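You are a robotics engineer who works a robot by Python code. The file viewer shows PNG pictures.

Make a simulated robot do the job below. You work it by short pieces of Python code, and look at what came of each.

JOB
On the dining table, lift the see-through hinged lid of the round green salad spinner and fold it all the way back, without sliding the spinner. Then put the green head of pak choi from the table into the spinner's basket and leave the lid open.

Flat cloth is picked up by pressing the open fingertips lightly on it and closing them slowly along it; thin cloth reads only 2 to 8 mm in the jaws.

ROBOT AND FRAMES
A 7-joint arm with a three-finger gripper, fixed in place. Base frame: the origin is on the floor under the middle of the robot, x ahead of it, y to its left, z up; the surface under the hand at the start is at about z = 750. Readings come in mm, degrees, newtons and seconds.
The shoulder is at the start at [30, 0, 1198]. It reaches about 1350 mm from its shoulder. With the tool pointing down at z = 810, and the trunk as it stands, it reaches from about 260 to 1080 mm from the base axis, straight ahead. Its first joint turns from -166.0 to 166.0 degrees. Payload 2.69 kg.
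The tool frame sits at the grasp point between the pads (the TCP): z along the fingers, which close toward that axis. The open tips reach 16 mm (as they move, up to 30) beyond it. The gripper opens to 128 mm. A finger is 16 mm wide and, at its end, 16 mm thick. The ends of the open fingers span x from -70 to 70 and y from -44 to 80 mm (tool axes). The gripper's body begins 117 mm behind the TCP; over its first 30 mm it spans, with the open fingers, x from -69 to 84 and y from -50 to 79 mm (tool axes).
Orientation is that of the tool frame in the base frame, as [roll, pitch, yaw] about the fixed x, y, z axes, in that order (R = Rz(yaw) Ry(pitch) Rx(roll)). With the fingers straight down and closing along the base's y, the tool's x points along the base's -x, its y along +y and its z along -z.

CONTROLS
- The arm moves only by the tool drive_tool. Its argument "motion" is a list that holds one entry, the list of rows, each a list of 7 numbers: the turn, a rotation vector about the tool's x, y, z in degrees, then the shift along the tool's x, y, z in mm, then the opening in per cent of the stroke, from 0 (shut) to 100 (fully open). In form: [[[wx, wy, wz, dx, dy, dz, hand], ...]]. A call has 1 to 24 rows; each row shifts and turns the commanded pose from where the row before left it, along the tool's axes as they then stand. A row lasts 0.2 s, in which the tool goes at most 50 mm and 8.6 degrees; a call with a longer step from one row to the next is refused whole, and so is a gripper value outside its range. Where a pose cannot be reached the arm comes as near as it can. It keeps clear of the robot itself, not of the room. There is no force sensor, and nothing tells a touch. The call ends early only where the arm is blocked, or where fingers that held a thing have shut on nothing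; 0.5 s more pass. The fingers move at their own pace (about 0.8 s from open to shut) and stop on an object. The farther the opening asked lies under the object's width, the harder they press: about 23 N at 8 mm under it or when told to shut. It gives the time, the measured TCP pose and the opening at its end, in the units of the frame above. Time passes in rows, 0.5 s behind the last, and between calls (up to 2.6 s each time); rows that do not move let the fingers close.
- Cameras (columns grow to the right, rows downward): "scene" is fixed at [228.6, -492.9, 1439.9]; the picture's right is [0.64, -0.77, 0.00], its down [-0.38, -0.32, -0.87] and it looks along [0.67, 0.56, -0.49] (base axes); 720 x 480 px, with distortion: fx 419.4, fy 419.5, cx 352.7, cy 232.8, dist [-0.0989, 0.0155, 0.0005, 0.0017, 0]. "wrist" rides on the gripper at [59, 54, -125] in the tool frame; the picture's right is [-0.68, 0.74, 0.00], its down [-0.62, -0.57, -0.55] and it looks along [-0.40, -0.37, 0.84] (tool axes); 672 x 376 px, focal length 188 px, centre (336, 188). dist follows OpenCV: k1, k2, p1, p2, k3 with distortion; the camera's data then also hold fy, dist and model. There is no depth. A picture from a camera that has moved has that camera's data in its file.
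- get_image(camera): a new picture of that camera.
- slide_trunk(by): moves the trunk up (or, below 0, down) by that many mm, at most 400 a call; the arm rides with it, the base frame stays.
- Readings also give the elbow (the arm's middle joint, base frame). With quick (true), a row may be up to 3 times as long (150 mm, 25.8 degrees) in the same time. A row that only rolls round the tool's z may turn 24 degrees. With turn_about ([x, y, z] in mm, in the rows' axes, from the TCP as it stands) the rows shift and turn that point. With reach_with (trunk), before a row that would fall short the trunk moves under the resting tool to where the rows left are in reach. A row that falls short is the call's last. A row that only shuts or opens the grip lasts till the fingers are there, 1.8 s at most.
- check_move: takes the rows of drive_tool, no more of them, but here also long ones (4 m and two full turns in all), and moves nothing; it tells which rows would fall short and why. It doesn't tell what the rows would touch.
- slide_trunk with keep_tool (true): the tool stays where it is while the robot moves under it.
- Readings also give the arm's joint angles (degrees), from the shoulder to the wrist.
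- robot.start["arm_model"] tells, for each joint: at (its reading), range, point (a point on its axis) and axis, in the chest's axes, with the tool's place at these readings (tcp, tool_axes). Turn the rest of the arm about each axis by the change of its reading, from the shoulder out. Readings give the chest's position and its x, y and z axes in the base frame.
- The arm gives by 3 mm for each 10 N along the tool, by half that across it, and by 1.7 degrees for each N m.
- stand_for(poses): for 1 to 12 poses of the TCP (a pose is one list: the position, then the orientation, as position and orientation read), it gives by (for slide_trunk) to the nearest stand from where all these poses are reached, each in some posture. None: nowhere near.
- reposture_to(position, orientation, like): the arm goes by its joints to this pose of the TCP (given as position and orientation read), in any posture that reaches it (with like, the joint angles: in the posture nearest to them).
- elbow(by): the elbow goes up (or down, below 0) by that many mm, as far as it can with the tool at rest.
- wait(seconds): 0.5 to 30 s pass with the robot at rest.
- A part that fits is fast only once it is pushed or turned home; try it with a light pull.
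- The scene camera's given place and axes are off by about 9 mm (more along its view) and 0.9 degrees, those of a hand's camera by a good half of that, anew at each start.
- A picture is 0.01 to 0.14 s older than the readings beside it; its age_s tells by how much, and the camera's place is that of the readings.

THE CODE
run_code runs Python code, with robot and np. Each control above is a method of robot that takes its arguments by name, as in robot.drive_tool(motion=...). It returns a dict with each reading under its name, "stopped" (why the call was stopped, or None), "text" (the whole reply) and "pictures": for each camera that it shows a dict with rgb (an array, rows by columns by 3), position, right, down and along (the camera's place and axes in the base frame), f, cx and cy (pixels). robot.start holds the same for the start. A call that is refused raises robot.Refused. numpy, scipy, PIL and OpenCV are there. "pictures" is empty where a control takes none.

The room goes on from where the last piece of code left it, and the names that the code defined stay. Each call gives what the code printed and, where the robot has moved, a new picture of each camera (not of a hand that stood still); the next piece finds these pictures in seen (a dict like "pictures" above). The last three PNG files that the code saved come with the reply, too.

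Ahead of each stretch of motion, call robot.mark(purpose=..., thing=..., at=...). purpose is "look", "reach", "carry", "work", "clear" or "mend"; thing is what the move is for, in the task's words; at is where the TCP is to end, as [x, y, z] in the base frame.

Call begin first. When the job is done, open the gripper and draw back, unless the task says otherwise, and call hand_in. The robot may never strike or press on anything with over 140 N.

Request:
begin()

```text
The code runs in /workdir/runs/start0.
time_s: 0.0
position: [501.0, 215.0, 1323.0]
orientation: [-180.0, 0.1, 180.0]
width: 128.0
joint angles: [-24.6, -10.1, 15.8, 104.7, 0.0, 69.5, 24.7]
elbow: [54.8, 8.6, 1738.8]
trunk travel left (down, up): [-145.0, 205.0]
chest position: [-0.6, 0.2, 1196.9]
chest axes: [[1.0, 0.0, 0.0], [0.0, 1.0, 0.0], [0.0, 0.0, 1.0]]
at 0 s; pictures: scene, wrist
```

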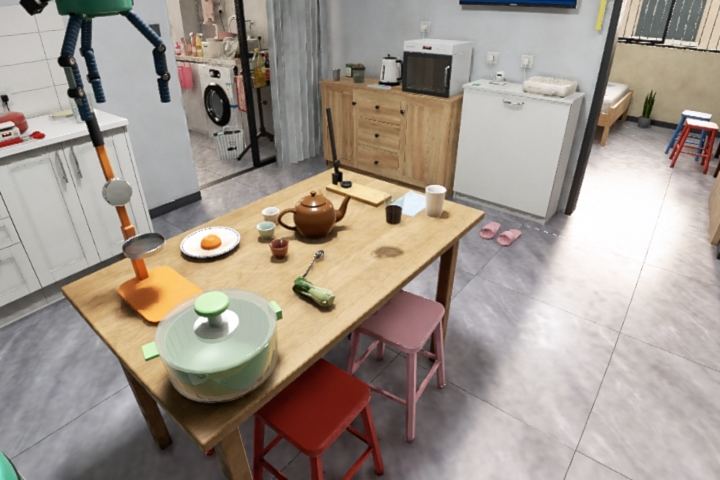

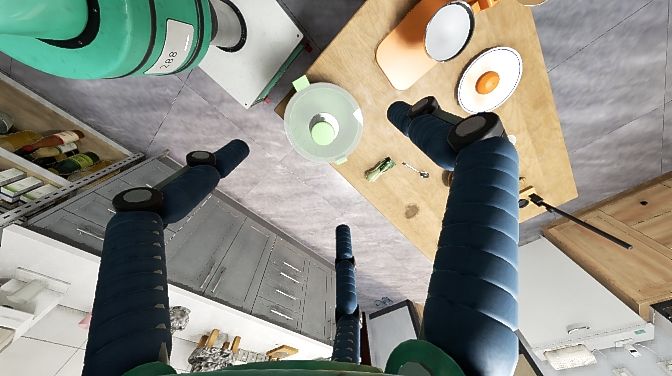

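```python
import numpy as np, cv2
from PIL import Image
print(robot.start.keys())
for k,v in robot.start.items():
    if k!='pictures': print(k, v)
P=robot.start['pictures']
for c in P:
    print(c,{k:v for k,v in P[c].items() if k!='rgb'})
def crop(p,box,s,name):
    im=Image.fromarray(np.asarray(p['rgb']).astype('uint8')).crop(box)
    im=im.resize((im.width*s,im.height*s),Image.BICUBIC); im.save(name)
crop(P['scene'],(120,250,360,420),5,'a.png')
crop(P['wrist'],(260,50,440,200),6,'b.png')
```

```text
dict_keys(['stopped', 'text', 'time_s', 'position', 'orientation', 'width', 'joint angles', 'elbow', 'trunk travel left (down, up)', 'chest position', 'chest axes', 'pictures', 'arm_model'])
stopped None
text time_s: 0.0
position: [501.0, 215.0, 1323.0]
orientation: [-180.0, 0.1, 180.0]
width: 128.0
joint angles: [-24.6, -10.1, 15.8, 104.7, 0.0, 69.5, 24.7]
elbow: [54.8, 8.6, 1738.8]
trunk travel left (down, up): [-145.0, 205.0]
chest position: [-0.6, 0.2, 1196.9]
chest axes: [[1.0, 0.0, 0.0], [0.0, 1.0, 0.0], [0.0, 0.0, 1.0]]
time_s 0.0
position [501.0, 215.0, 1323.0]
orientation [-180.0, 0.1, 180.0]
width 128.0
joint angles [-24.6, -10.1, 15.8, 104.7, 0.0, 69.5, 24.7]
elbow [54.8, 8.6, 1738.8]
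trunk travel left (down, up) [-145.0, 205.0]
chest position [-0.6, 0.2, 1196.9]
chest axes [[1.0, 0.0, 0.0], [0.0, 1.0, 0.0], [0.0, 0.0, 1.0]]
arm_model {'at': [-24.64, -10.06, 15.82, 104.7, -0.02, 69.52, 24.68], 'range': [[-164.0, 164.0], [-84.0, 118.0], [-26.0, 95.0], [2.0, 147.0], [-164.0, 164.0], [-115.0, 115.0], [-172.0, 172.0]], 'point': [[30.0, 0.0, -177.7], [29.9, -0.1, 0.3], [-13.8, -20.1, 271.6], [52.0, 10.0, 541.3], [204.9, 80.2, 526.6], [499.6, 215.4, 405.7], [499.6, 215.4, 335.7]], 'axis': [[0.0, 0.0, -1.0], [-0.4169, 0.9089, 0.0], [-0.4169, 0.9089, 0.0], [-0.4169, 0.9089, 0.0], [0.8516, 0.3907, -0.3494], [-0.417, 0.9089, -0.0002], [0.0006, 0.0, -1.0]], 'slides': [False, False, False, False, False, False, False], 'tcp': [499.7, 215.4, 125.7], 'tool_axes': [[-1.0, 0.0005, -0.0006], [0.0005, 1.0, 0.0], [0.0006, 0.0, -1.0]]}
scene {'position': array([ 228.6, -492.9, 1439.9]), 'right': array([ 0.6431, -0.7658,  0.    ]), 'down': array([-0.3787, -0.318 , -0.8692]), 'along': array([ 0.6656,  0.559 , -0.4945]), 'f': 419.4, 'cx': 352.7, 'cy': 232.8, 'fy': 419.5, 'dist': array([-0.0989,  0.0155,  0.0005,  0.0017,  0.    ]), 'model': 'radial', 'age_s': 0.044}
wrist {'position': array([ 440.6,  270.8, 1447.9]), 'right': array([6.764e-01, 7.366e-01, 3.000e-04]), 'down': array([ 0.615 , -0.5648,  0.5503]), 'along': array([ 0.4054, -0.372 , -0.835 ]), 'f': 187.7, 'cx': 336.0, 'cy': 188.0, 'age_s': 0.031}
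at 0 s; pictures: a.png, b.png
```

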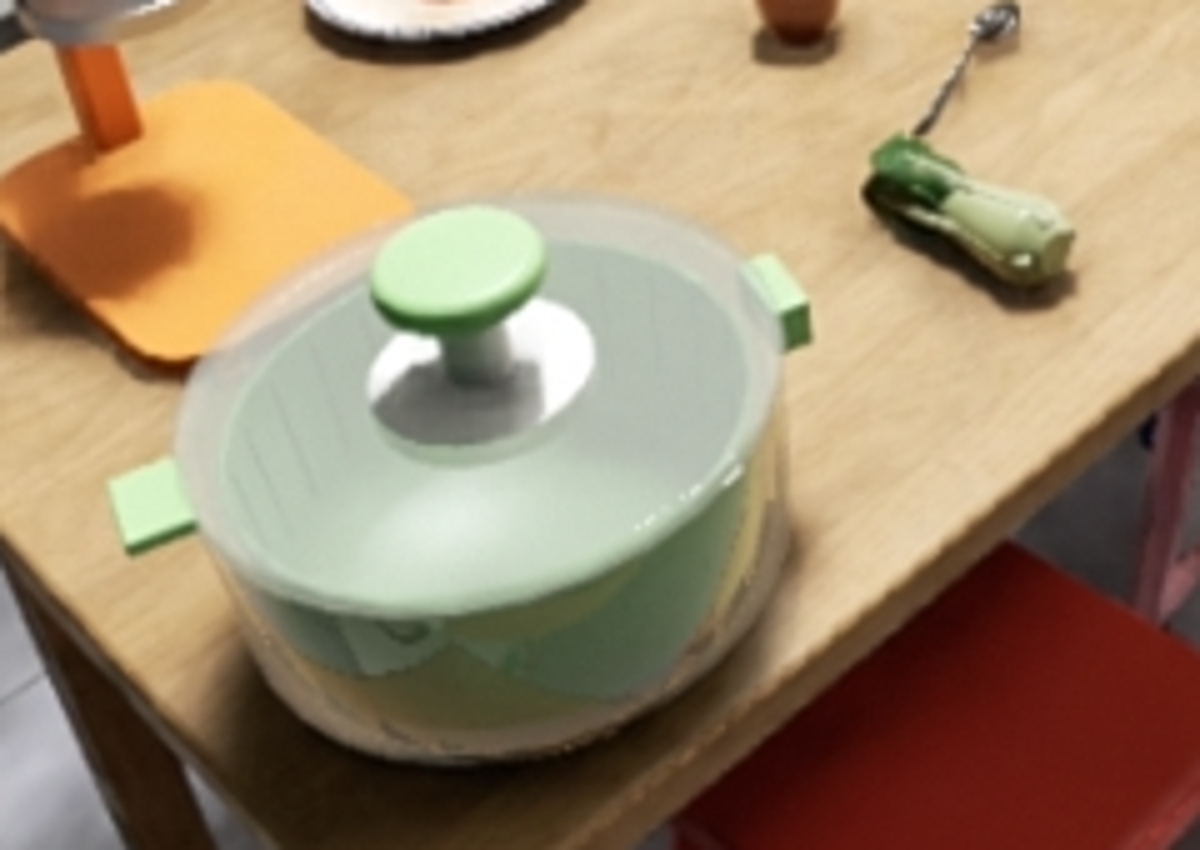

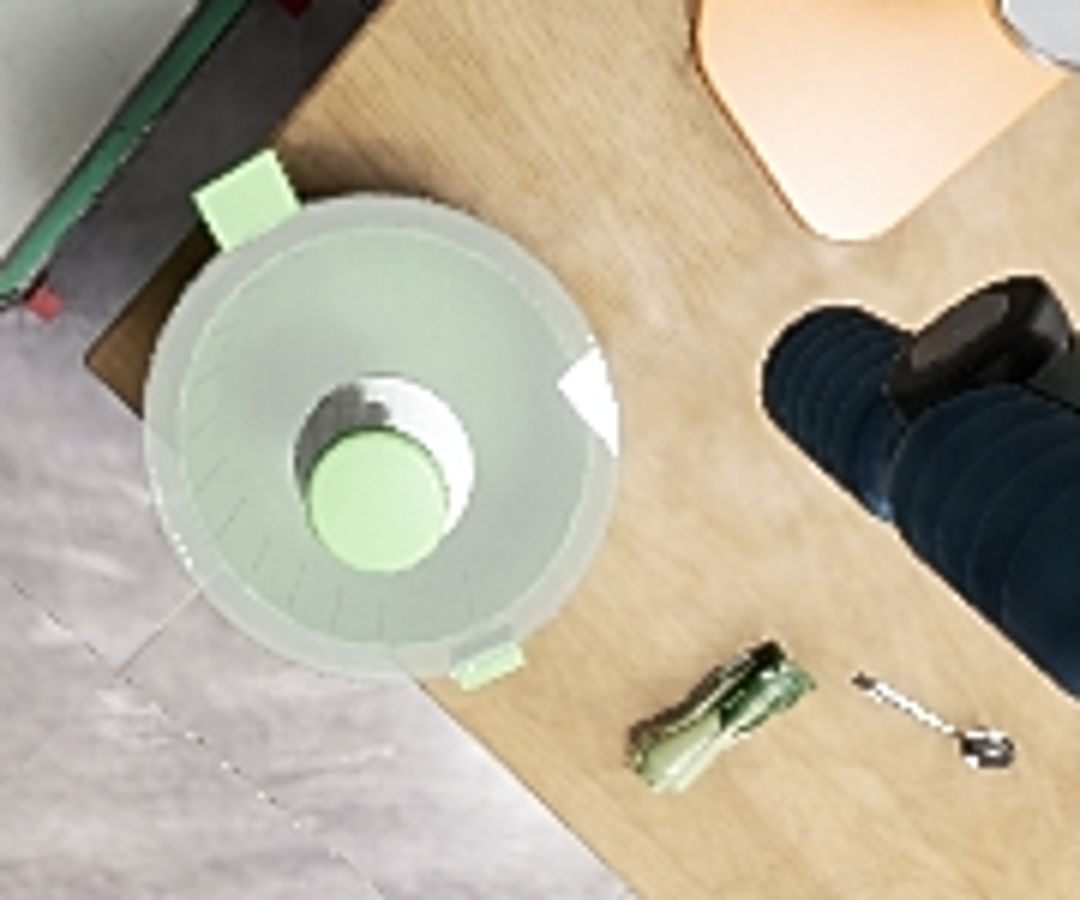

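```python
def ray(p,u,v):
    if 'dist' in p:
        K=np.array([[p['f'],0,p['cx']],[0,p['fy'],p['cy']],[0,0,1]])
        x,y=cv2.undistortPoints(np.array([[[u,v]]],float),K,np.array(p['dist']))[0,0]
    else:
        x=(u-p['cx'])/p['f']; y=(v-p['cy'])/p['f']
    d=np.array(p['along'])+x*np.array(p['right'])+y*np.array(p['down'])
    return np.array(p['position'],float), d/np.linalg.norm(d)
def onz(p,u,v,z):
    o,d=ray(p,u,v); return o+d*(z-o[2])/d[2]
def tri(*obs):
    A=np.zeros((3,3));b=np.zeros(3);R=[]
    for p,u,v in obs:
        o,d=ray(p,u,v);M=np.eye(3)-np.outer(d,d);A+=M;b+=M@o;R.append((o,M))
    x=np.linalg.solve(A,b); return x.round(1),[round(float(np.linalg.norm(M@(x-o))),1) for o,M in R]
def proj(p,X):
    X=np.atleast_2d(X)-np.array(p['position'])
    c=np.stack([X@p['right'],X@p['down'],X@p['along']],1)
    if 'dist' in p:
        K=np.array([[p['f'],0,p['cx']],[0,p['fy'],p['cy']],[0,0,1]])
        return cv2.projectPoints(c,np.zeros(3),np.zeros(3),K,np.array(p['dist']))[0][:,0]
    return np.stack([p['cx']+p['f']*c[:,0]/c[:,2],p['cy']+p['f']*c[:,1]/c[:,2]],1)
S0=P['scene'];W0=P['wrist']
s=lambda x,y:(S0,120+(x+.5)/5-.5,250+(y+.5)/5-.5)
w=lambda x,y:(W0,260+(x+.5)/6-.5,50+(y+.5)/6-.5)
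print('knob',tri(s(458,262),w(378,501)))
print('tab c1',tri(s(108,482),w(273,150)))
print('tab c2',tri(s(128,549),w(193,195)))
print('hinge c1',tri(s(775,254),w(525,661)))
print('hinge c2',tri(s(809,303),w(465,690)))
print('white disc',tri(s(482,371),w(384,462)))
print('spoon bowl',tri(s(995,22),w(987,750)))
print('spoon end',tri(s(920,132),w(858,680)))
print('pak end',tri(s(1055,250),w(655,785)))
print('table corner',tri((S0,205,447),w(85,360)))
for n,a in [('tc',(S0,205,447)),('tc2',(S0,62,288)),('tc3',(S0,484,212)),('wtc',w(85,360)),('spoonbowl',s(995,22)),('spoonbowl',w(987,750))]:
    print(n,onz(*a,750).round())
crop(S0,(0,0,360,340),3,'a.png')
crop(W0,(336,0,672,260),4,'b.png')
```

```text
knob (array([536.9, 132.3, 919. ]), [2.3, 2.3])
tab c1 (array([403.1, 193.6, 859. ]), [1.7, 1.7])
tab c2 (array([390.8, 153.7, 859.6]), [2.2, 2.2])
hinge c1 (array([673.7, 111. , 850. ]), [3.2, 3.2])
hinge c2 (array([662.2,  73.7, 850.8]), [1.8, 1.8])
white disc (array([536. , 133.4, 861.6]), [3.4, 3.4])
spoon bowl (array([985.9, 281.4, 750. ]), [2.7, 2.7])
spoon end (array([882.6, 242.5, 741.5]), [3.6, 3.6])
pak end (array([839.6,  94.2, 762.2]), [0.1, 0.1])
table corner (array([394.2,  10.8, 724.3]), [5.4, 5.4])
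tc [393.  -9. 750.]
tc2 [388. 714. 750.]
tc3 [1586.   17.  750.]
wtc [391.  22. 750.]
spoonbowl [990. 283. 750.]
spoonbowl [983. 282. 750.]
at 0 s; pictures: a.png, b.png
```

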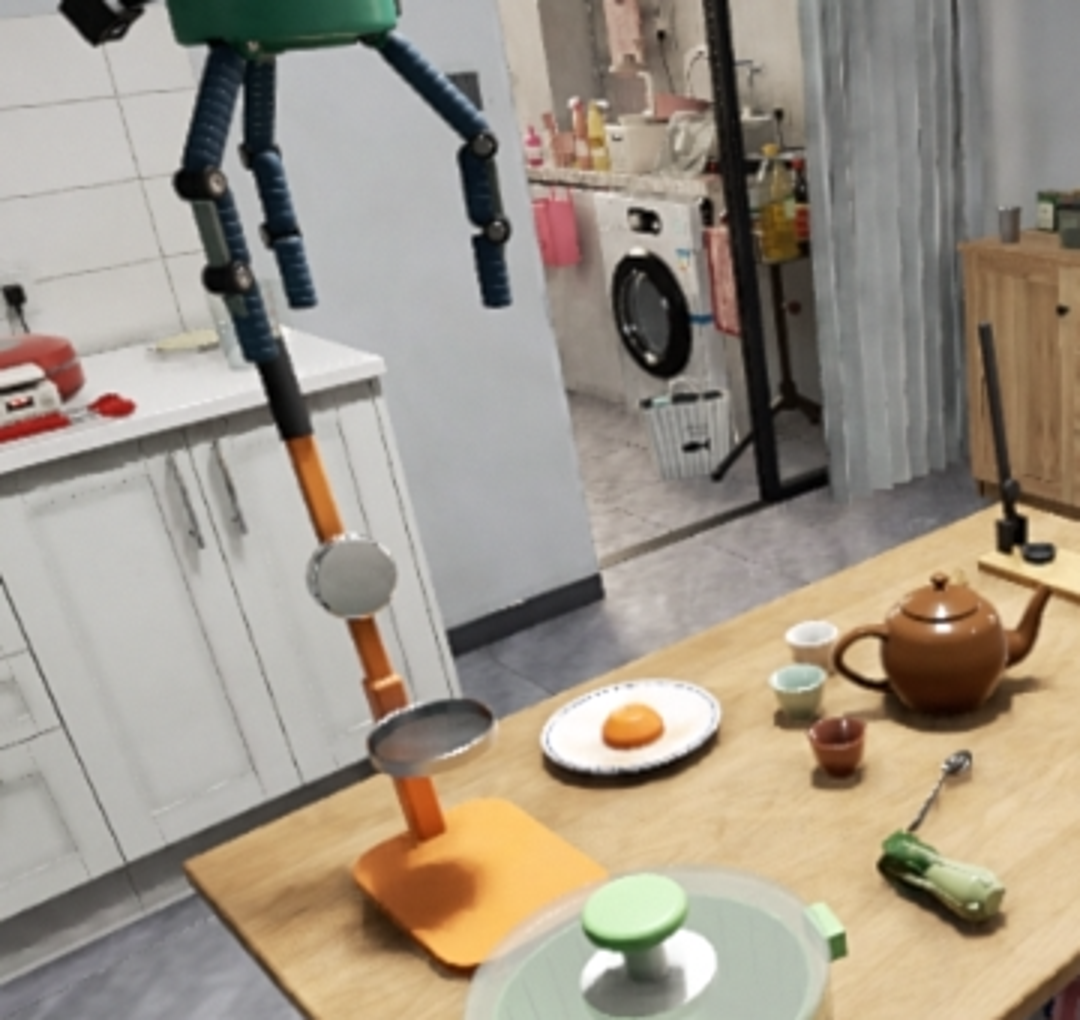

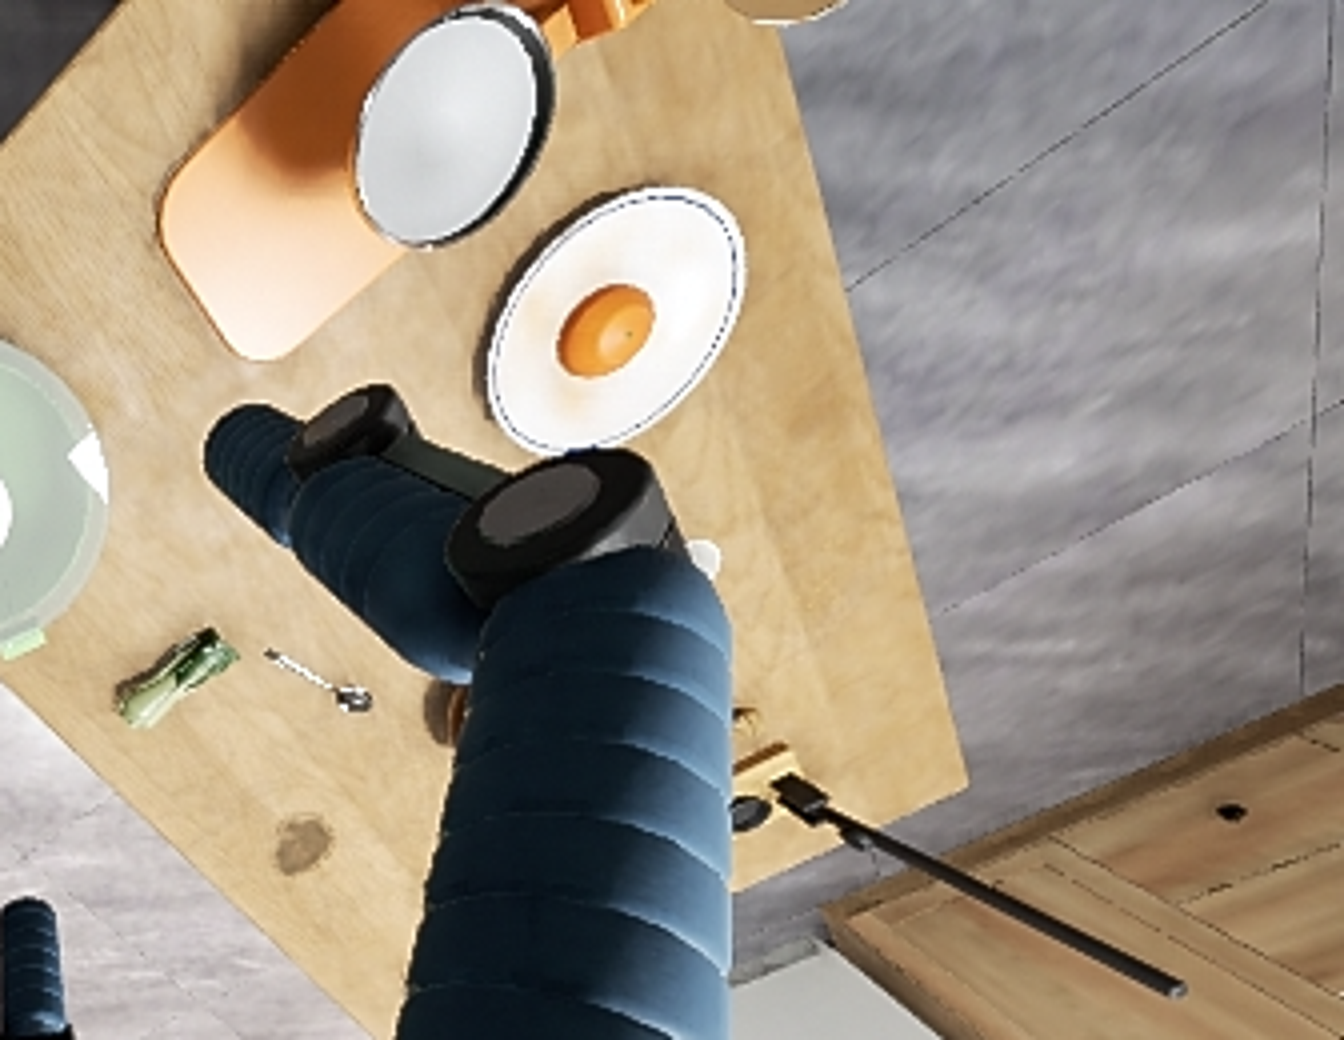

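```python
from scipy.spatial.transform import Rotation as Rot, Slerp
from scipy.optimize import least_squares
def Rof(o): return Rot.from_euler('xyz',o,degrees=True).as_matrix()
def eul(R): return Rot.from_matrix(R).as_euler('xyz',degrees=True)
rim=[(383,192),(500,228),(590,320),(620,430),(590,555),(380,680),(250,640),(165,530),(145,420),(175,310)]
pts=np.array([onz(*w(*q),858)[:2] for q in rim])
r=least_squares(lambda c:np.linalg.norm(pts-c[:2],axis=1)-c[2],[536,133,120]);print(r.x,r.fun.round(1))
for q in [(273,150),(193,195),(300,205),(222,252),(525,661),(465,690),(515,642),(455,670)]: print(q,onz(*w(*q),858).round(1))
az=np.radians(-16.5); d=np.array([np.cos(az),np.sin(az),0]); lat=np.array([-np.sin(az),np.cos(az),0]); up=np.array([0,0,1.])
def toolR(pitch,fing=330,d=d):
    # tool z along d pitched down; finger at azimuth `fing` lies on the under / robot side
    p=np.radians(pitch); z=d*np.cos(p)-up*np.sin(p); b=-d*np.sin(p)-up*np.cos(p)
    c=np.cross(z,b); a=np.radians(fing)
    x=b*np.cos(a)-c*np.sin(a); y=b*np.sin(a)+c*np.cos(a)
    return np.stack([x,y,z],1)
def row(p0,R0,p1,R1,h):
    return [*map(float,Rot.from_matrix(R0.T@R1).as_rotvec(degrees=True)),*map(float,R0.T@(p1-p0)),float(h)]
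cp=np.array(robot.start['position'],float); cR=Rof(robot.start['orientation'])
for pitch in [0,10,20,30,40]:
    R=toolR(pitch); p=np.array([397,174,856.])-R[:,2]*45
    print(pitch,robot.check_move(motion=[[row(cp,cR,p,R,22)]])['text'])
    print(robot.stand_for(poses=[[*map(float,p),*map(float,eul(R))]])['text'])
```

```text
[533.74842866 132.09511048 122.5822366 ] [ 0.4  0.6  1.2  0.  -2.2 -0.1  2.5 -0.4 -1.2 -0.9]
(273, 150) [401.4 194.  858. ]
(193, 195) [388.5 153.9 858. ]
(300, 205) [424.4 187.  858. ]
(222, 252) [412.9 146.  858. ]
(525, 661) [667.3 114.3 858. ]
(465, 690) [657.7  76.7 858. ]
(515, 642) [654.6 117.8 858. ]
(455, 670) [644.5  81.1 858. ]
0 would fall short: row 1 (row 1: joint 3, 7 at its end (1 is at the shoulder); short by 137.0 mm and 28.0 degrees; another posture of the arm reaches the last pose; with reach_with the robot looks for a place from which the rows are in reach)
by: 0.0
10 would fall short: row 1 (row 1: joint 3, 7 at its end (1 is at the shoulder); short by 113.0 mm and 21.0 degrees; another posture of the arm reaches the last pose; with reach_with the robot looks for a place from which the rows are in reach)
by: 0.0
20 would fall short: row 1 (row 1: joint 3, 7 at its end (1 is at the shoulder); short by 87.0 mm and 15.0 degrees; another posture of the arm reaches the last pose; with reach_with the robot looks for a place from which the rows are in reach)
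by: 0.0
30 would fall short: row 1 (row 1: joint 3, 7 at its end (1 is at the shoulder); short by 58.0 mm and 9.0 degrees; another posture of the arm reaches the last pose; with reach_with the robot looks for a place from which the rows are in reach)
by: 0.0
40 would fall short: row 1 (row 1: joint 3, 7 at its end (1 is at the shoulder); short by 25.0 mm and 4.0 degrees; another posture of the arm reaches the last pose; with reach_with the robot looks for a place from which the rows are in reach)
by: 100.0
at 0 s; pictures: scene, wrist
```

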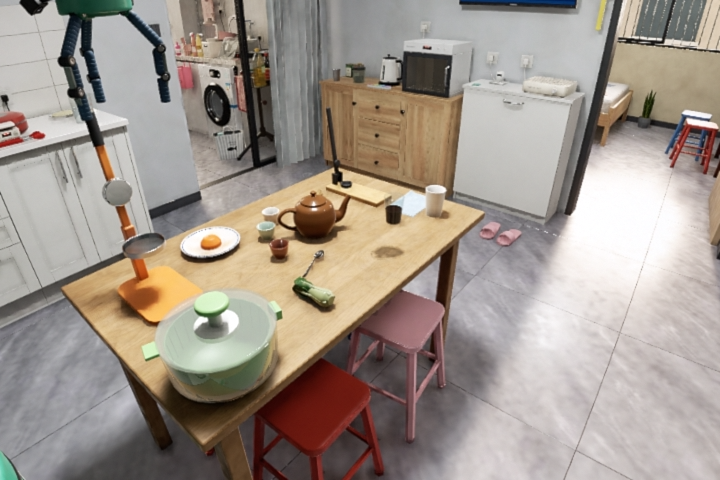

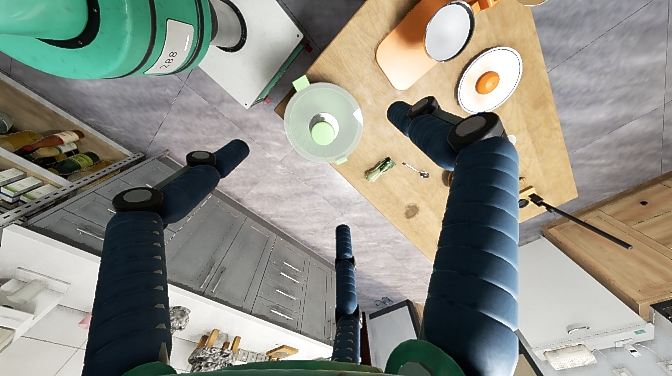

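```python
AM=robot.start['arm_model']; q0=np.array(AM['at']); rng=np.array(AM['range']); PT=np.array(AM['point']); AX=np.array(AM['axis'])
chest0=np.array(robot.start['chest position'])
def fk(q,tr=0,allp=False):
    R=np.eye(3);t=np.zeros(3);ps=[]
    for i in range(7):
        ps.append(R@PT[i]+t)
        Ri=Rot.from_rotvec(AX[i]/np.linalg.norm(AX[i])*np.radians(q[i]-q0[i])).as_matrix()
        t=t+R@(PT[i]-Ri@PT[i]);R=R@Ri
    off=chest0+[0,0,tr]
    p=R@np.array(AM['tcp'])+t+off; Rt=R@np.array(AM['tool_axes']).T
    return (p,Rt,np.array(ps)+off) if allp else (p,Rt)
mid=rng.mean(1);half=(rng[:,1]-rng[:,0])/2
def ik(p,R,qi,tr=0):
    def f(q):
        pp,RR=fk(q,tr)
        return np.r_[pp-p,5*Rot.from_matrix(R.T@RR).as_rotvec(degrees=True),0.3*((q-mid)/half)**4]
    r=least_squares(f,np.clip(qi,rng[:,0]+.1,rng[:,1]-.1),bounds=(rng[:,0],rng[:,1]),max_nfev=40)
    return r.x,np.linalg.norm(r.fun[:6])
np.set_printoptions(suppress=True,precision=1,linewidth=150)
def follow(p0,R0,p1,R1,q,tr=0,n=8):
    sl=Slerp([0,1],Rot.from_matrix([R0,R1]))
    for t in np.linspace(0,1,n+1)[1:]:
        q,e=ik(p0+(p1-p0)*t,sl(t).as_matrix(),q,tr)
    return q,e
for tr in [0,200]:
  for pitch in [10,20,30,40,50]:
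    R=toolR(pitch,90); p=np.array([397,174,856.])-R[:,2]*45
    q,e=follow(cp,cR,p,R,q0,tr)
    print(tr,pitch,q,round(e,1),fk(q,tr,True)[2][[3,5]].round().tolist())
```

```text
0 10 [-77.1  23.4  65.5 109.  -89.7  79.4 108.3] 0.0 [[116.0, 376.0, 1410.0], [90.0, 265.0, 912.0]]
0 20 [-74.   12.3  67.  113.3 -94.   70.4 103.3] 0.0 [[123.0, 325.0, 1474.0], [104.0, 261.0, 967.0]]
0 30 [-68.9   0.7  68.3 116.6 -97.7  60.6  96.4] 0.0 [[129.0, 259.0, 1529.0], [127.0, 254.0, 1018.0]]
0 40 [-62.2 -10.2  69.3 118.6 -99.3  49.6  87. ] 0.0 [[128.0, 186.0, 1571.0], [158.0, 245.0, 1065.0]]
0 50 [-54.3 -18.8  69.5 119.1 -96.8  37.7  74.1] 0.0 [[119.0, 124.0, 1598.0], [197.0, 233.0, 1105.0]]
200 10 [-77.1  53.   65.   86.6 -91.   79.4 115. ] 0.0 [[128.0, 431.0, 1394.0], [90.0, 265.0, 912.0]]
200 20 [-74.   45.1  66.   92.8 -97.9  71.6 115.3] 0.0 [[150.0, 419.0, 1451.0], [104.0, 261.0, 967.0]]
200 30 [ -68.9   37.    67.1   98.1 -106.3   64.1  114.7] 0.0 [[181.0, 394.0, 1507.0], [127.0, 254.0, 1018.0]]
200 40 [ -62.2   28.6   68.5  102.  -115.1   56.   112.7] 0.0 [[216.0, 354.0, 1561.0], [158.0, 245.0, 1065.0]]
200 50 [ -54.3   20.    70.5  103.9 -123.    46.4  108.8] 0.0 [[245.0, 300.0, 1609.0], [197.0, 233.0, 1105.0]]
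at 0 s; pictures: none, as the robot has not moved
```

```python
C=np.array([534.,132.3,858]); H=C+d*130; H[2]=853
def lidpt(th,r,n=0,l=0):
    t=np.radians(th); e=-d*np.cos(t)+up*np.sin(t); nn=d*np.sin(t)+up*np.cos(t)
    return H+e*r+nn*n+lat*l
R=toolR(20,90); p=np.array([397,174,856.])-R[:,2]*55
q,e=follow(cp,cR,p,R,q0)
rows=[row(cp,cR,p,R,22)]; pp,RR=p,R
for th,pi in [(0,20),(20,35),(40,50),(60,65),(80,80),(100,95),(120,110),(140,125)]:
    R=toolR(pi,90); p=lidpt(th,285); q,e=follow(pp,RR,p,R,q,n=3); rows.append(row(pp,RR,p,R,22)); pp,RR=p,R
    print(th,p,q,round(e,1))
print(robot.check_move(motion=[rows])['text'])
# juicer lever and other tall things
print('juicer base',onz(S0,142,277,755),onz(S0,152,322,755),onz(S0,203,291,755))
print('cup',tri((S0,144,245),(W0,449,31)))
o,dd=ray(S0,88,115); print('lever top ray',[ (o+dd*(y-o[1])/dd[1]).round() for y in (550,600,650,700)])
# fingertips seen by both cameras
for a,b in [((87,120),(238,147)),((101,102),(396,108)),((165,102),(343,226))]:
    x,e=tri((S0,*a),(W0,*b)); print(cR.T@(x-cp),e)
```

```text
0 [385.4 176.3 853. ] [ -67.5   15.5   67.2  111.5 -100.8   72.1  104.9] 0.0
20 [401.9 171.4 950.5] [-57.2 -20.5  69.5 120.1 -98.5  52.6  76.8] 0.0
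40 [ 449.3  157.4 1036.2] [-40.1 -37.7  64.3 118.5 -74.4  33.9  30.7] 0.0
60 [ 522.   135.9 1099.8] [-24.1 -30.8  54.8 108.9 -31.7  31.5 -24.4] 0.0
80 [ 611.2  109.4 1133.7] [-12.9 -13.   43.4  96.7  -7.   44.4 -55.9] 0.0
100 [ 706.1   81.3 1133.7] [ -6.   11.8  25.   87.3   2.2  60.5 -68.6] 0.0
120 [ 795.3   54.9 1099.8] [ -1.8  35.6  11.8  72.2   6.3  79.6 -73.8] 0.0
140 [ 868.    33.4 1036.2] [  0.7  61.    1.2  50.4   9.1 101.2 -75.2] 0.0
every row is in reach
juicer base [568.2 578.5 755. ] [494.2 374.5 755. ] [649.2 386.5 755. ]
cup (array([571.4, 505.4, 888.2]), [2.0, 2.0])
lever top ray [array([ 542.,  550., 1227.]), array([ 557.,  600., 1217.]), array([ 572.,  650., 1207.]), array([ 587.,  700., 1197.])]
[ 74.5 -43.2  25.1] [1.3, 1.3]
[11.  70.6 25. ] [1.0, 1.0]
[-52.  -37.6  23.8] [1.3, 1.3]
at 0 s; pictures: scene, wrist
```

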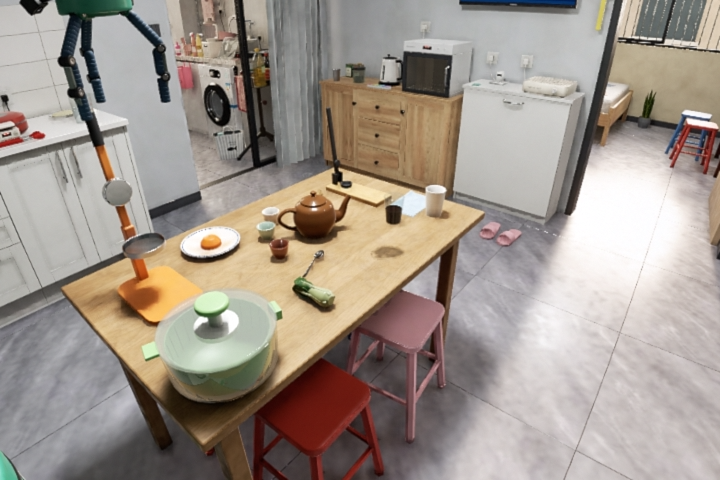

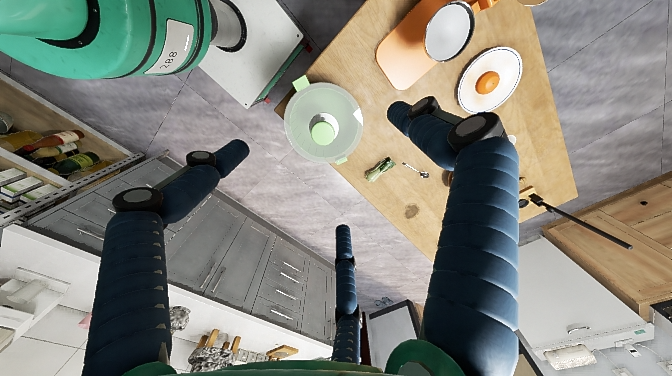

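```python
cp,cR=fk(q0); ch=100.
LOG=[dict(p=cp.copy(),R=cR.copy(),meas=robot.start,W=W0,S=S0)]
def seg(p0,R0,p1,R1,h0,h1,v=40,wv=7,ease=True):
    ang=np.degrees(Rot.from_matrix(R0.T@R1).magnitude()); L=np.linalg.norm(p1-p0)
    n=max(1,int(np.ceil(max(L/v,ang/wv)*(1.25 if ease else 1))))
    t=np.linspace(0,1,n+1)[1:]
    if ease: t=0.5*t+0.5*(3*t**2-2*t**3)
    sl=Slerp([0,1],Rot.from_matrix([R0,R1]))
    return [(p0+(p1-p0)*x,sl(min(x,1)).as_matrix(),h1) for x in t]
def torows(path):
    rows=[];p,R=cp,cR
    for p1,R1,h in path: rows.append(row(p,R,p1,R1,h));p,R=p1,R1
    return rows
def run(path,**k):
    global cp,cR,ch,last
    last=robot.drive_tool(motion=[torows(path)],**k)
    cp,cR,ch=path[-1]
    print(len(path),'rows;',last['text'])
    print('cmd',cp,'err',np.array(last['position'])-cp,Rot.from_matrix(cR.T@Rof(last['orientation'])).as_rotvec(degrees=True))
    return last
def snap():
    Wp=robot.get_image(camera='wrist')['pictures']['wrist'];Sp=robot.get_image(camera='scene')['pictures']['scene']
    LOG.append(dict(p=cp.copy(),R=cR.copy(),meas=last,W=Wp,S=Sp));return Wp,Sp
p1=np.array([378,181,1000.]);R1=toolR(42,90)
path=seg(cp,cR,p1,R1,100,25)
print(robot.check_move(motion=[torows(path)])['text'])
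robot.mark(purpose='reach',thing='tab of the salad spinner lid',at=p1.tolist())
run(path); W1,S1=snap()
crop(W1,(0,0,672,376),2,'a.png'); crop(S1,(0,150,360,430),3,'b.png')
```

```text
every row is in reach
16 rows; time_s: 3.7
position: [378.5, 181.2, 999.1]
orientation: [-131.8, 0.1, -106.5]
width: 32.2
joint angles: [-58.2, -25.1, 58.6, 127.4, -87.5, 46.1, 64.0]
elbow: [66.2, 62.8, 1652.3]
joints allow a turn about the tool's z of: [140.0, -250.0]
trunk travel left (down, up): [-145.0, 205.0]
chest position: [-0.5, 0.2, 1197.0]
chest axes: [[1.0, 0.0, -0.0002], [0.0, 1.0, -0.0001], [0.0002, 0.0001, 1.0]]
cmd [ 378.  181. 1000.] err [ 0.5  0.2 -0.9] [ 0.2 -0.1  0.1]
at 4 s; pictures: scene, wrist, a.png, b.png
```

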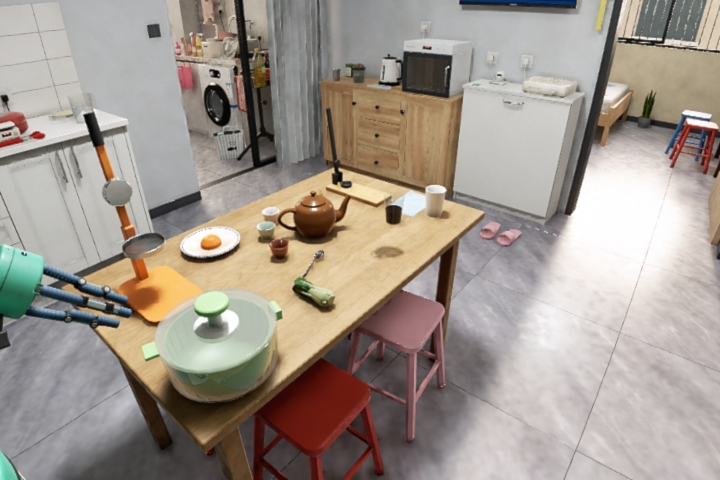

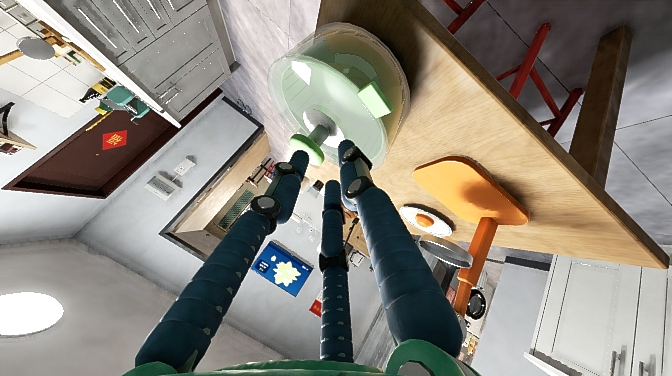

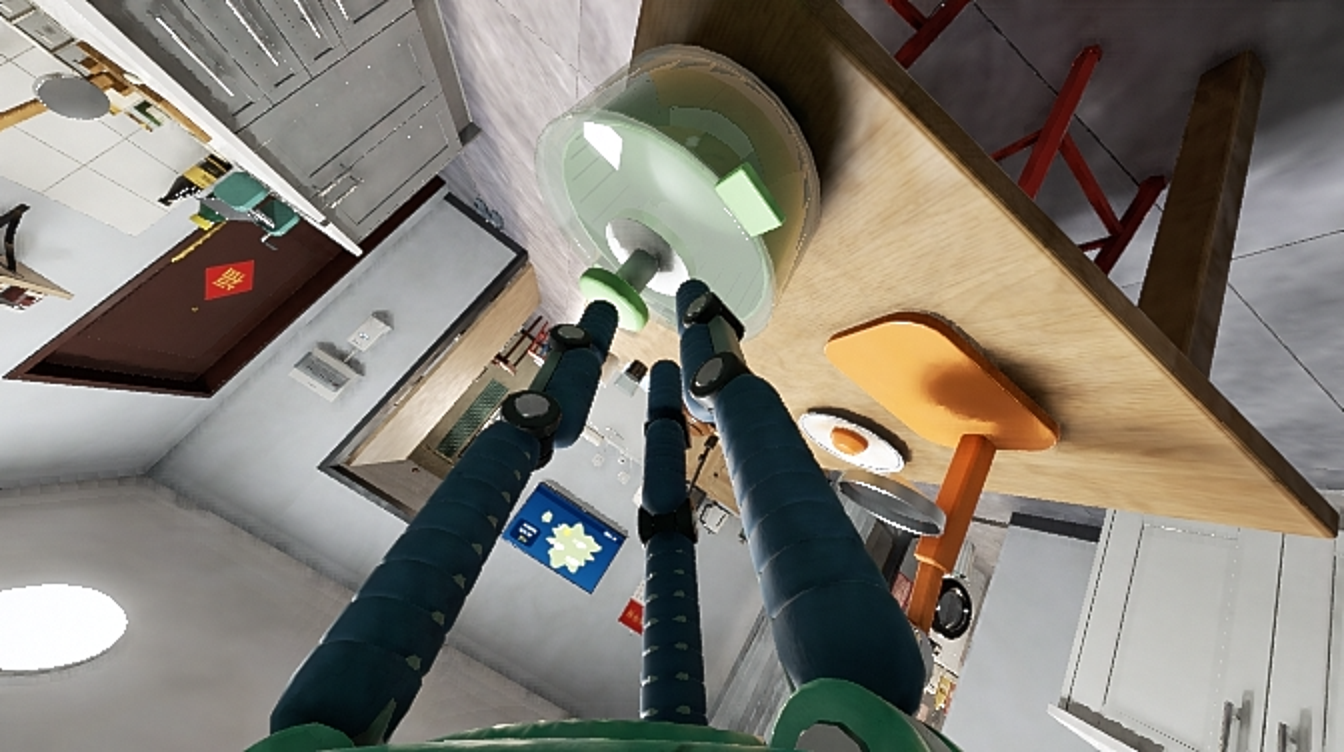

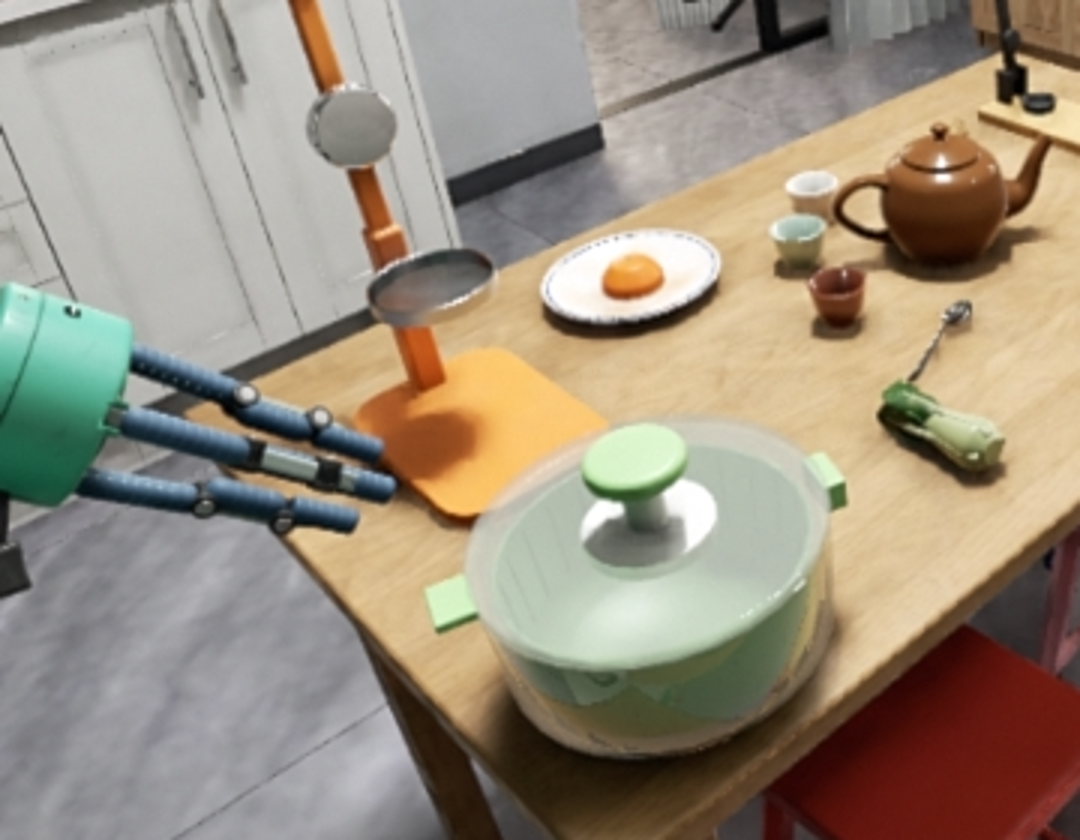

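```python
def avg(cam,n=6):
    ps=[robot.get_image(camera=cam)['pictures'][cam] for i in range(n)]
    p=dict(ps[-1]); p['rgb']=np.mean([np.asarray(x['rgb'],float) for x in ps],0); return p
S1=avg('scene');W1=avg('wrist');LOG[-1]['W']=W1;LOG[-1]['S']=S1
crop(W1,(280,70,410,200),8,'a.png'); crop(S1,(80,270,190,380),9,'b.png'); crop(W1,(400,140,672,290),5,'c.png')
```

```text
at 4 s; pictures: a.png, b.png, c.png
```

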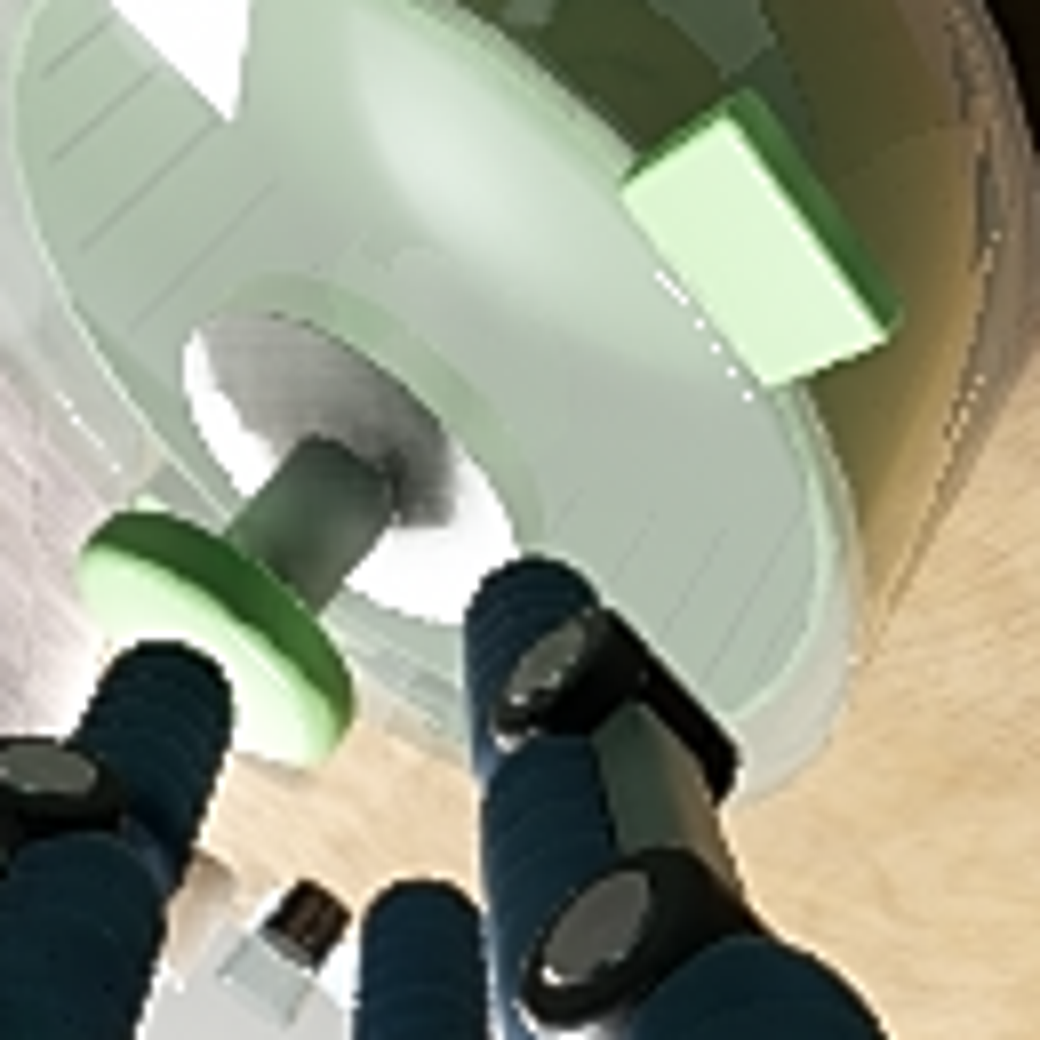

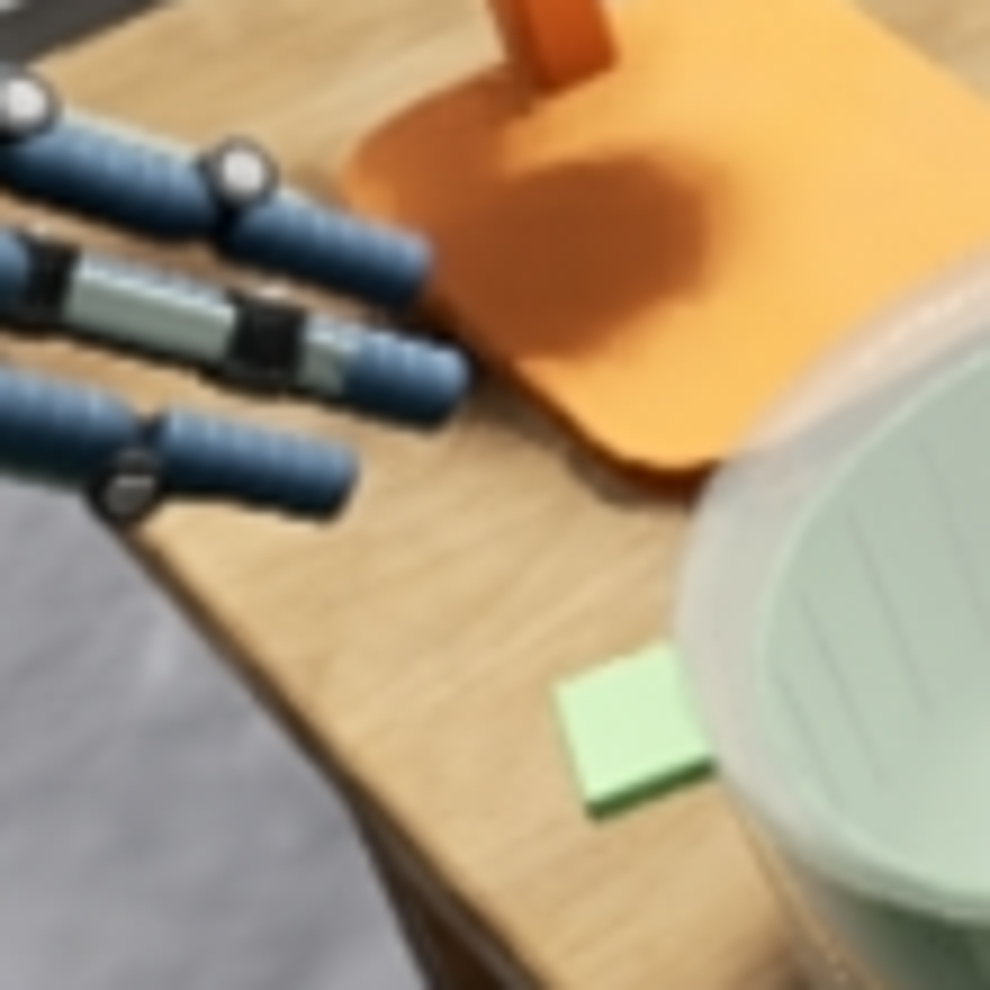

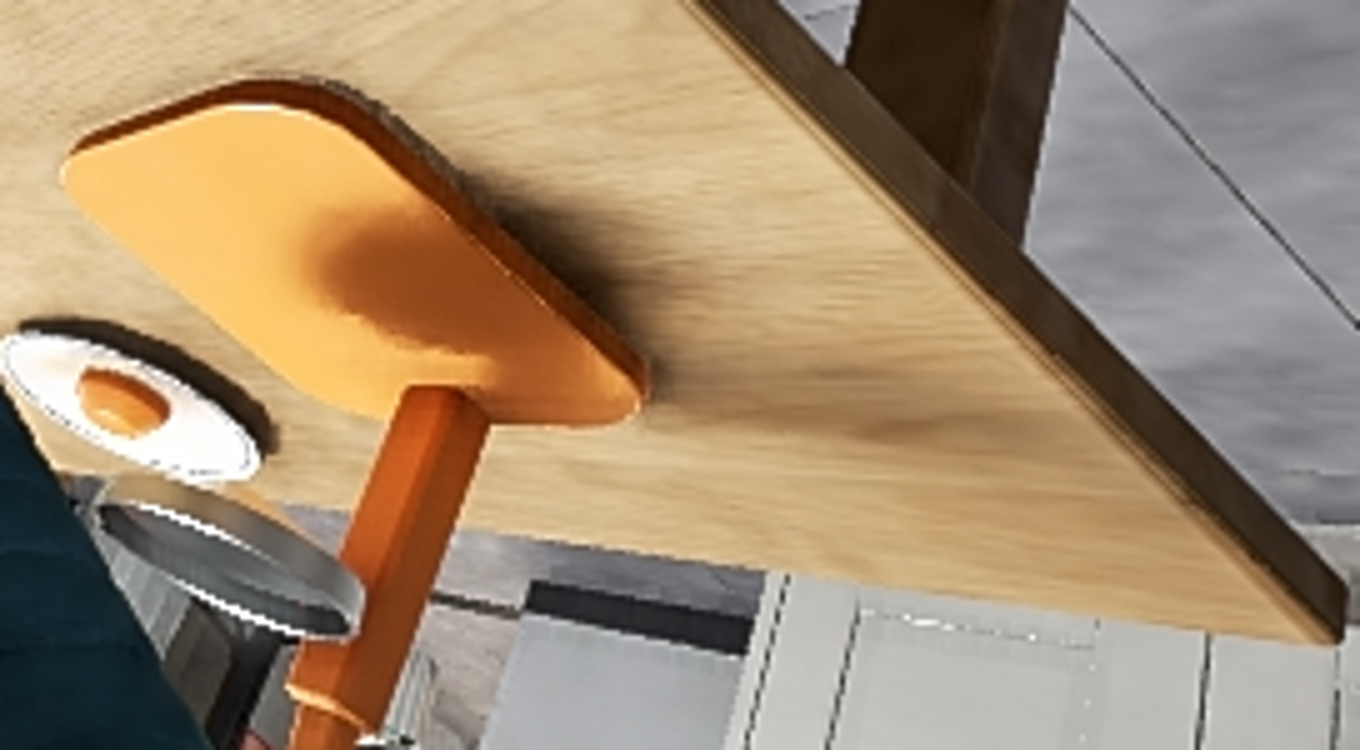

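```python
def cr(x0,y0,sc): return lambda x,y:(x0+x/sc-.5,y0+y/sc-.5)
for L in LOG:
    Rm=Rof(L['meas']['orientation']);pm=np.array(L['meas']['position'])
    print(Rm.T@(L['W']['position']-pm),np.round(Rm.T@L['W']['along'],4).tolist(),np.round(Rm.T@L['W']['right'],4).tolist())
def corr(p,x):
    B=np.stack([p['right'],p['down'],p['along']],1); B2=B@Rot.from_rotvec(x[3:6],degrees=True).as_matrix()
    q=dict(p);q['position']=np.array(p['position'])+B@x[:3];q['right'],q['down'],q['along']=B2.T;return q
s5=cr(120,250,5);w6=cr(260,50,6);s3=cr(0,0,3);w4=cr(336,0,4);a8=cr(280,70,8);b9=cr(80,270,9);c5=cr(400,140,5)
OBS={ # name: list of (cam, idx, uv, sigma)
'tabL':[('S',0,b9(555,686),.5),('W',0,w6(273,150),.5),('W',1,a8(888,338),.5)],
'tabR':[('S',0,b9(587,806),.5),('W',0,w6(193,195),.5),('W',1,a8(727,116),.5)],
'tabRb':[('S',0,b9(594,823),.7),('W',1,a8(748,88),.7)],
'knob':[('S',0,s5(458,260),.7),('W',0,w6(378,502),.7),('W',1,a8(203,662),1.)],
'disc':[('S',0,s5(482,371),.7),('W',0,w6(384,464),.7),('W',1,a8(352,468),1.)],
'hingeL':[('S',0,s5(775,254),.7),('W',0,w6(525,661),.7)],
'hingeR':[('S',0,s5(809,303),.7),('W',0,w6(465,690),.7)],
'tc2':[('S',0,s3(185,866),.8),('W',1,c5(1328,645),1)],
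'tc1':[('S',0,(204,447),1.5),('W',0,w6(85,360),1)],
'orange':[('S',0,s3(633,724),1),('W',0,w4(606,331),1),('W',1,c5(123,403),1)],
'cup':[('S',0,s3(432,732),1),('W',0,w4(447,122),1.5),('W',1,c5(226,570),1)],
'spoon':[('S',0,s5(995,22),1),('W',0,w6(987,750),1)],
'lever':[('S',0,s3(985,324),1),('W',0,w4(1180,991),1)],
}
TIPS=[('S',0,330,s3(262,356)),('S',0,90,s3(303,303)),('S',0,210,s3(496,303)),('W',0,90,w4(248,450)),('W',0,210,w4(30,912)),('W',0,330,(238,150)),
('S',1,210,b9(420,275)),('S',1,330,b9(455,392)),('S',1,90,b9(343,485)),('W',1,90,a8(532,612)),('W',1,330,a8(170,690)),('W',1,210,a8(420,918))]
def tipx(i,a,z):
    L=LOG[i];Rm=Rof(L['meas']['orientation']);pm=np.array(L['meas']['position']);r=L['meas']['width']/2+8
    return pm+Rm@np.array([r*np.cos(np.radians(a)),r*np.sin(np.radians(a)),z])
def BA(verbose=True):
    global XS,XW,PTS,ZT
    names=list(OBS); x0=np.r_[np.zeros(12),16,28,np.concatenate([tri(*[(LOG[i][c],*uv) for c,i,uv,_ in OBS[n]])[0] for n in names])]
    def f(x,show=False):
        cams={(c,i):corr(LOG[i][c],x[:6] if c=='S' else x[6:12]) for i in range(len(LOG)) for c in 'SW'}
        r=[x[:3]/[5,5,9],x[3:6]/.6,x[6:9]/[3,3,5],x[9:12]/.35,[(x[12]-16)/1.5,(x[13]-28)/3]]
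        for k,n in enumerate(names):
            e=[(proj(cams[c,i],x[14+3*k:17+3*k])[0]-uv) for c,i,uv,sg in OBS[n]]
            r+=[a/o[3] for a,o in zip(e,OBS[n])]
            if show: print(n,x[14+3*k:17+3*k],np.array(e).ravel())
        for c,i,a,uv in TIPS:
            e=proj(cams[c,i],tipx(i,a,x[12] if i==0 else x[13]))[0]-uv; r.append(e/1.)
            if show: print(c,i,a,e)
        return np.concatenate(r)
    r=least_squares(f,x0,loss='soft_l1');f(r.x,verbose);XS=r.x[:6];XW=r.x[6:12];ZT=r.x[13];PTS={n:r.x[14+3*k:17+3*k] for k,n in enumerate(names)}
    print('S',XS.round(2).tolist(),'W',XW.round(2).tolist(),r.x[12:14])
BA()
```

```text
[  60.2   55.8 -125. ] [-0.4039, -0.372, 0.8357] [-0.6764, 0.7366, 0.0009]
[  59.1   54.  -124.3] [-0.404, -0.3714, 0.836] [-0.6756, 0.7373, 0.0012]
tabL [414.7 199.9 874.3] [ 0.2 -0.1 -0.3 -0.   0.1  0. ]
tabR [402.7 162.4 875. ] [ 0.1 -0.8  0.2 -0.2 -0.  -0.3]
tabRb [402.6 162.5 869.3] [ 0.1 -0.4  0.  -0.2]
knob [546.  138.8 932.2] [-0.2  0.1  0.1  0.4  0.1 -0. ]
disc [545.1 139.  875.6] [-0.1  0.3 -0.1  0.5  0.3  0.5]
hingeL [680.5 117.2 863.1] [-0.2  0.1  0.1  0.3]
hingeR [668.3  80.7 863.3] [ 0.1 -0.1 -0.1 -0.3]
tc2 [400.9 735.3 760.7] [0.1 0.1 0.  0.1]
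tc1 [404.4  22.  740. ] [-0.5  0.2  0.2  0.4]
orange [816.  594.6 772.1] [ 0.1  1.1  0.2 -0.2 -0.6  0.5]
cup [577.4 499.5 912.8] [-1.   0.3  1.   0.6 -0.3 -0.2]
spoon [987.7 283.5 766.1] [ 0.2 -0.2 -0.1 -0.4]
lever [1410.1  617.8 1078.6] [ 0.1 -0.1 -0.  -0.1]
S 0 330 [-0.3 -0.4]
S 0 90 [0.3 0.5]
S 0 210 [ 0.7 -0.3]
W 0 90 [-1.2  0.4]
W 0 210 [-0.6  2.1]
W 0 330 [ 0.7 -0.7]
S 1 210 [-0.4  0.6]
S 1 330 [-0.6  0.6]
S 1 90 [0.2 0.6]
W 1 90 [ 0.2 -0.1]
W 1 330 [0.  0.1]
W 1 210 [0.6 0.1]
S [-2.1, -6.93, 15.67, 0.13, -0.06, 0.85] W [8.38, 3.8, 0.26, -0.37, 0.15, 0.51] [16. 31.]
at 4 s; pictures: none, as the robot has not moved
```

```python
az=np.radians(-17.3); d=np.array([np.cos(az),np.sin(az),0]); lat=np.array([-np.sin(az),np.cos(az),0])
E=np.array([407,180.5,867.])
R2=toolR(18,90,d); p2=E-R2@np.array([0,13,55.])
path=seg(cp,cR,p2,R2,25,25,v=32,wv=6)
print(robot.check_move(motion=[torows(path)])['text'])
robot.mark(purpose='reach',thing='tab of the salad spinner lid',at=p2.tolist())
run(path)
def snap():
    Wp=avg('wrist');Sp=avg('scene');LOG.append(dict(p=cp.copy(),R=cR.copy(),meas=last,W=Wp,S=Sp));return Wp,Sp
W2,S2=snap()
crop(W2,(280,90,410,220),8,'a.png'); crop(S2,(80,310,190,420),9,'b.png'); crop(W2,(400,180,672,376),5,'c.png')
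```

```text
every row is in reach
6 rows; time_s: 5.5
position: [362.3, 193.9, 896.8]
orientation: [-108.2, 0.0, -107.3]
width: 32.2
joint angles: [-74.2, -7.4, 82.8, 105.1, -88.7, 71.9, 90.3]
elbow: [93.1, 235.3, 1496.2]
joints allow a turn about the tool's z of: [90.0, -290.0]
trunk travel left (down, up): [-145.0, 205.0]
chest position: [0.7, -0.2, 1193.0]
chest axes: [[1.0, 0.0, 0.0], [0.0, 1.0, -0.0002], [0.0, 0.0002, 1.0]]
cmd [360.9 194.9 896.4] err [ 1.4 -1.   0.4] [-0.2 -0.  -0. ]
at 5 s; pictures: scene, wrist, a.png, b.png, c.png
```

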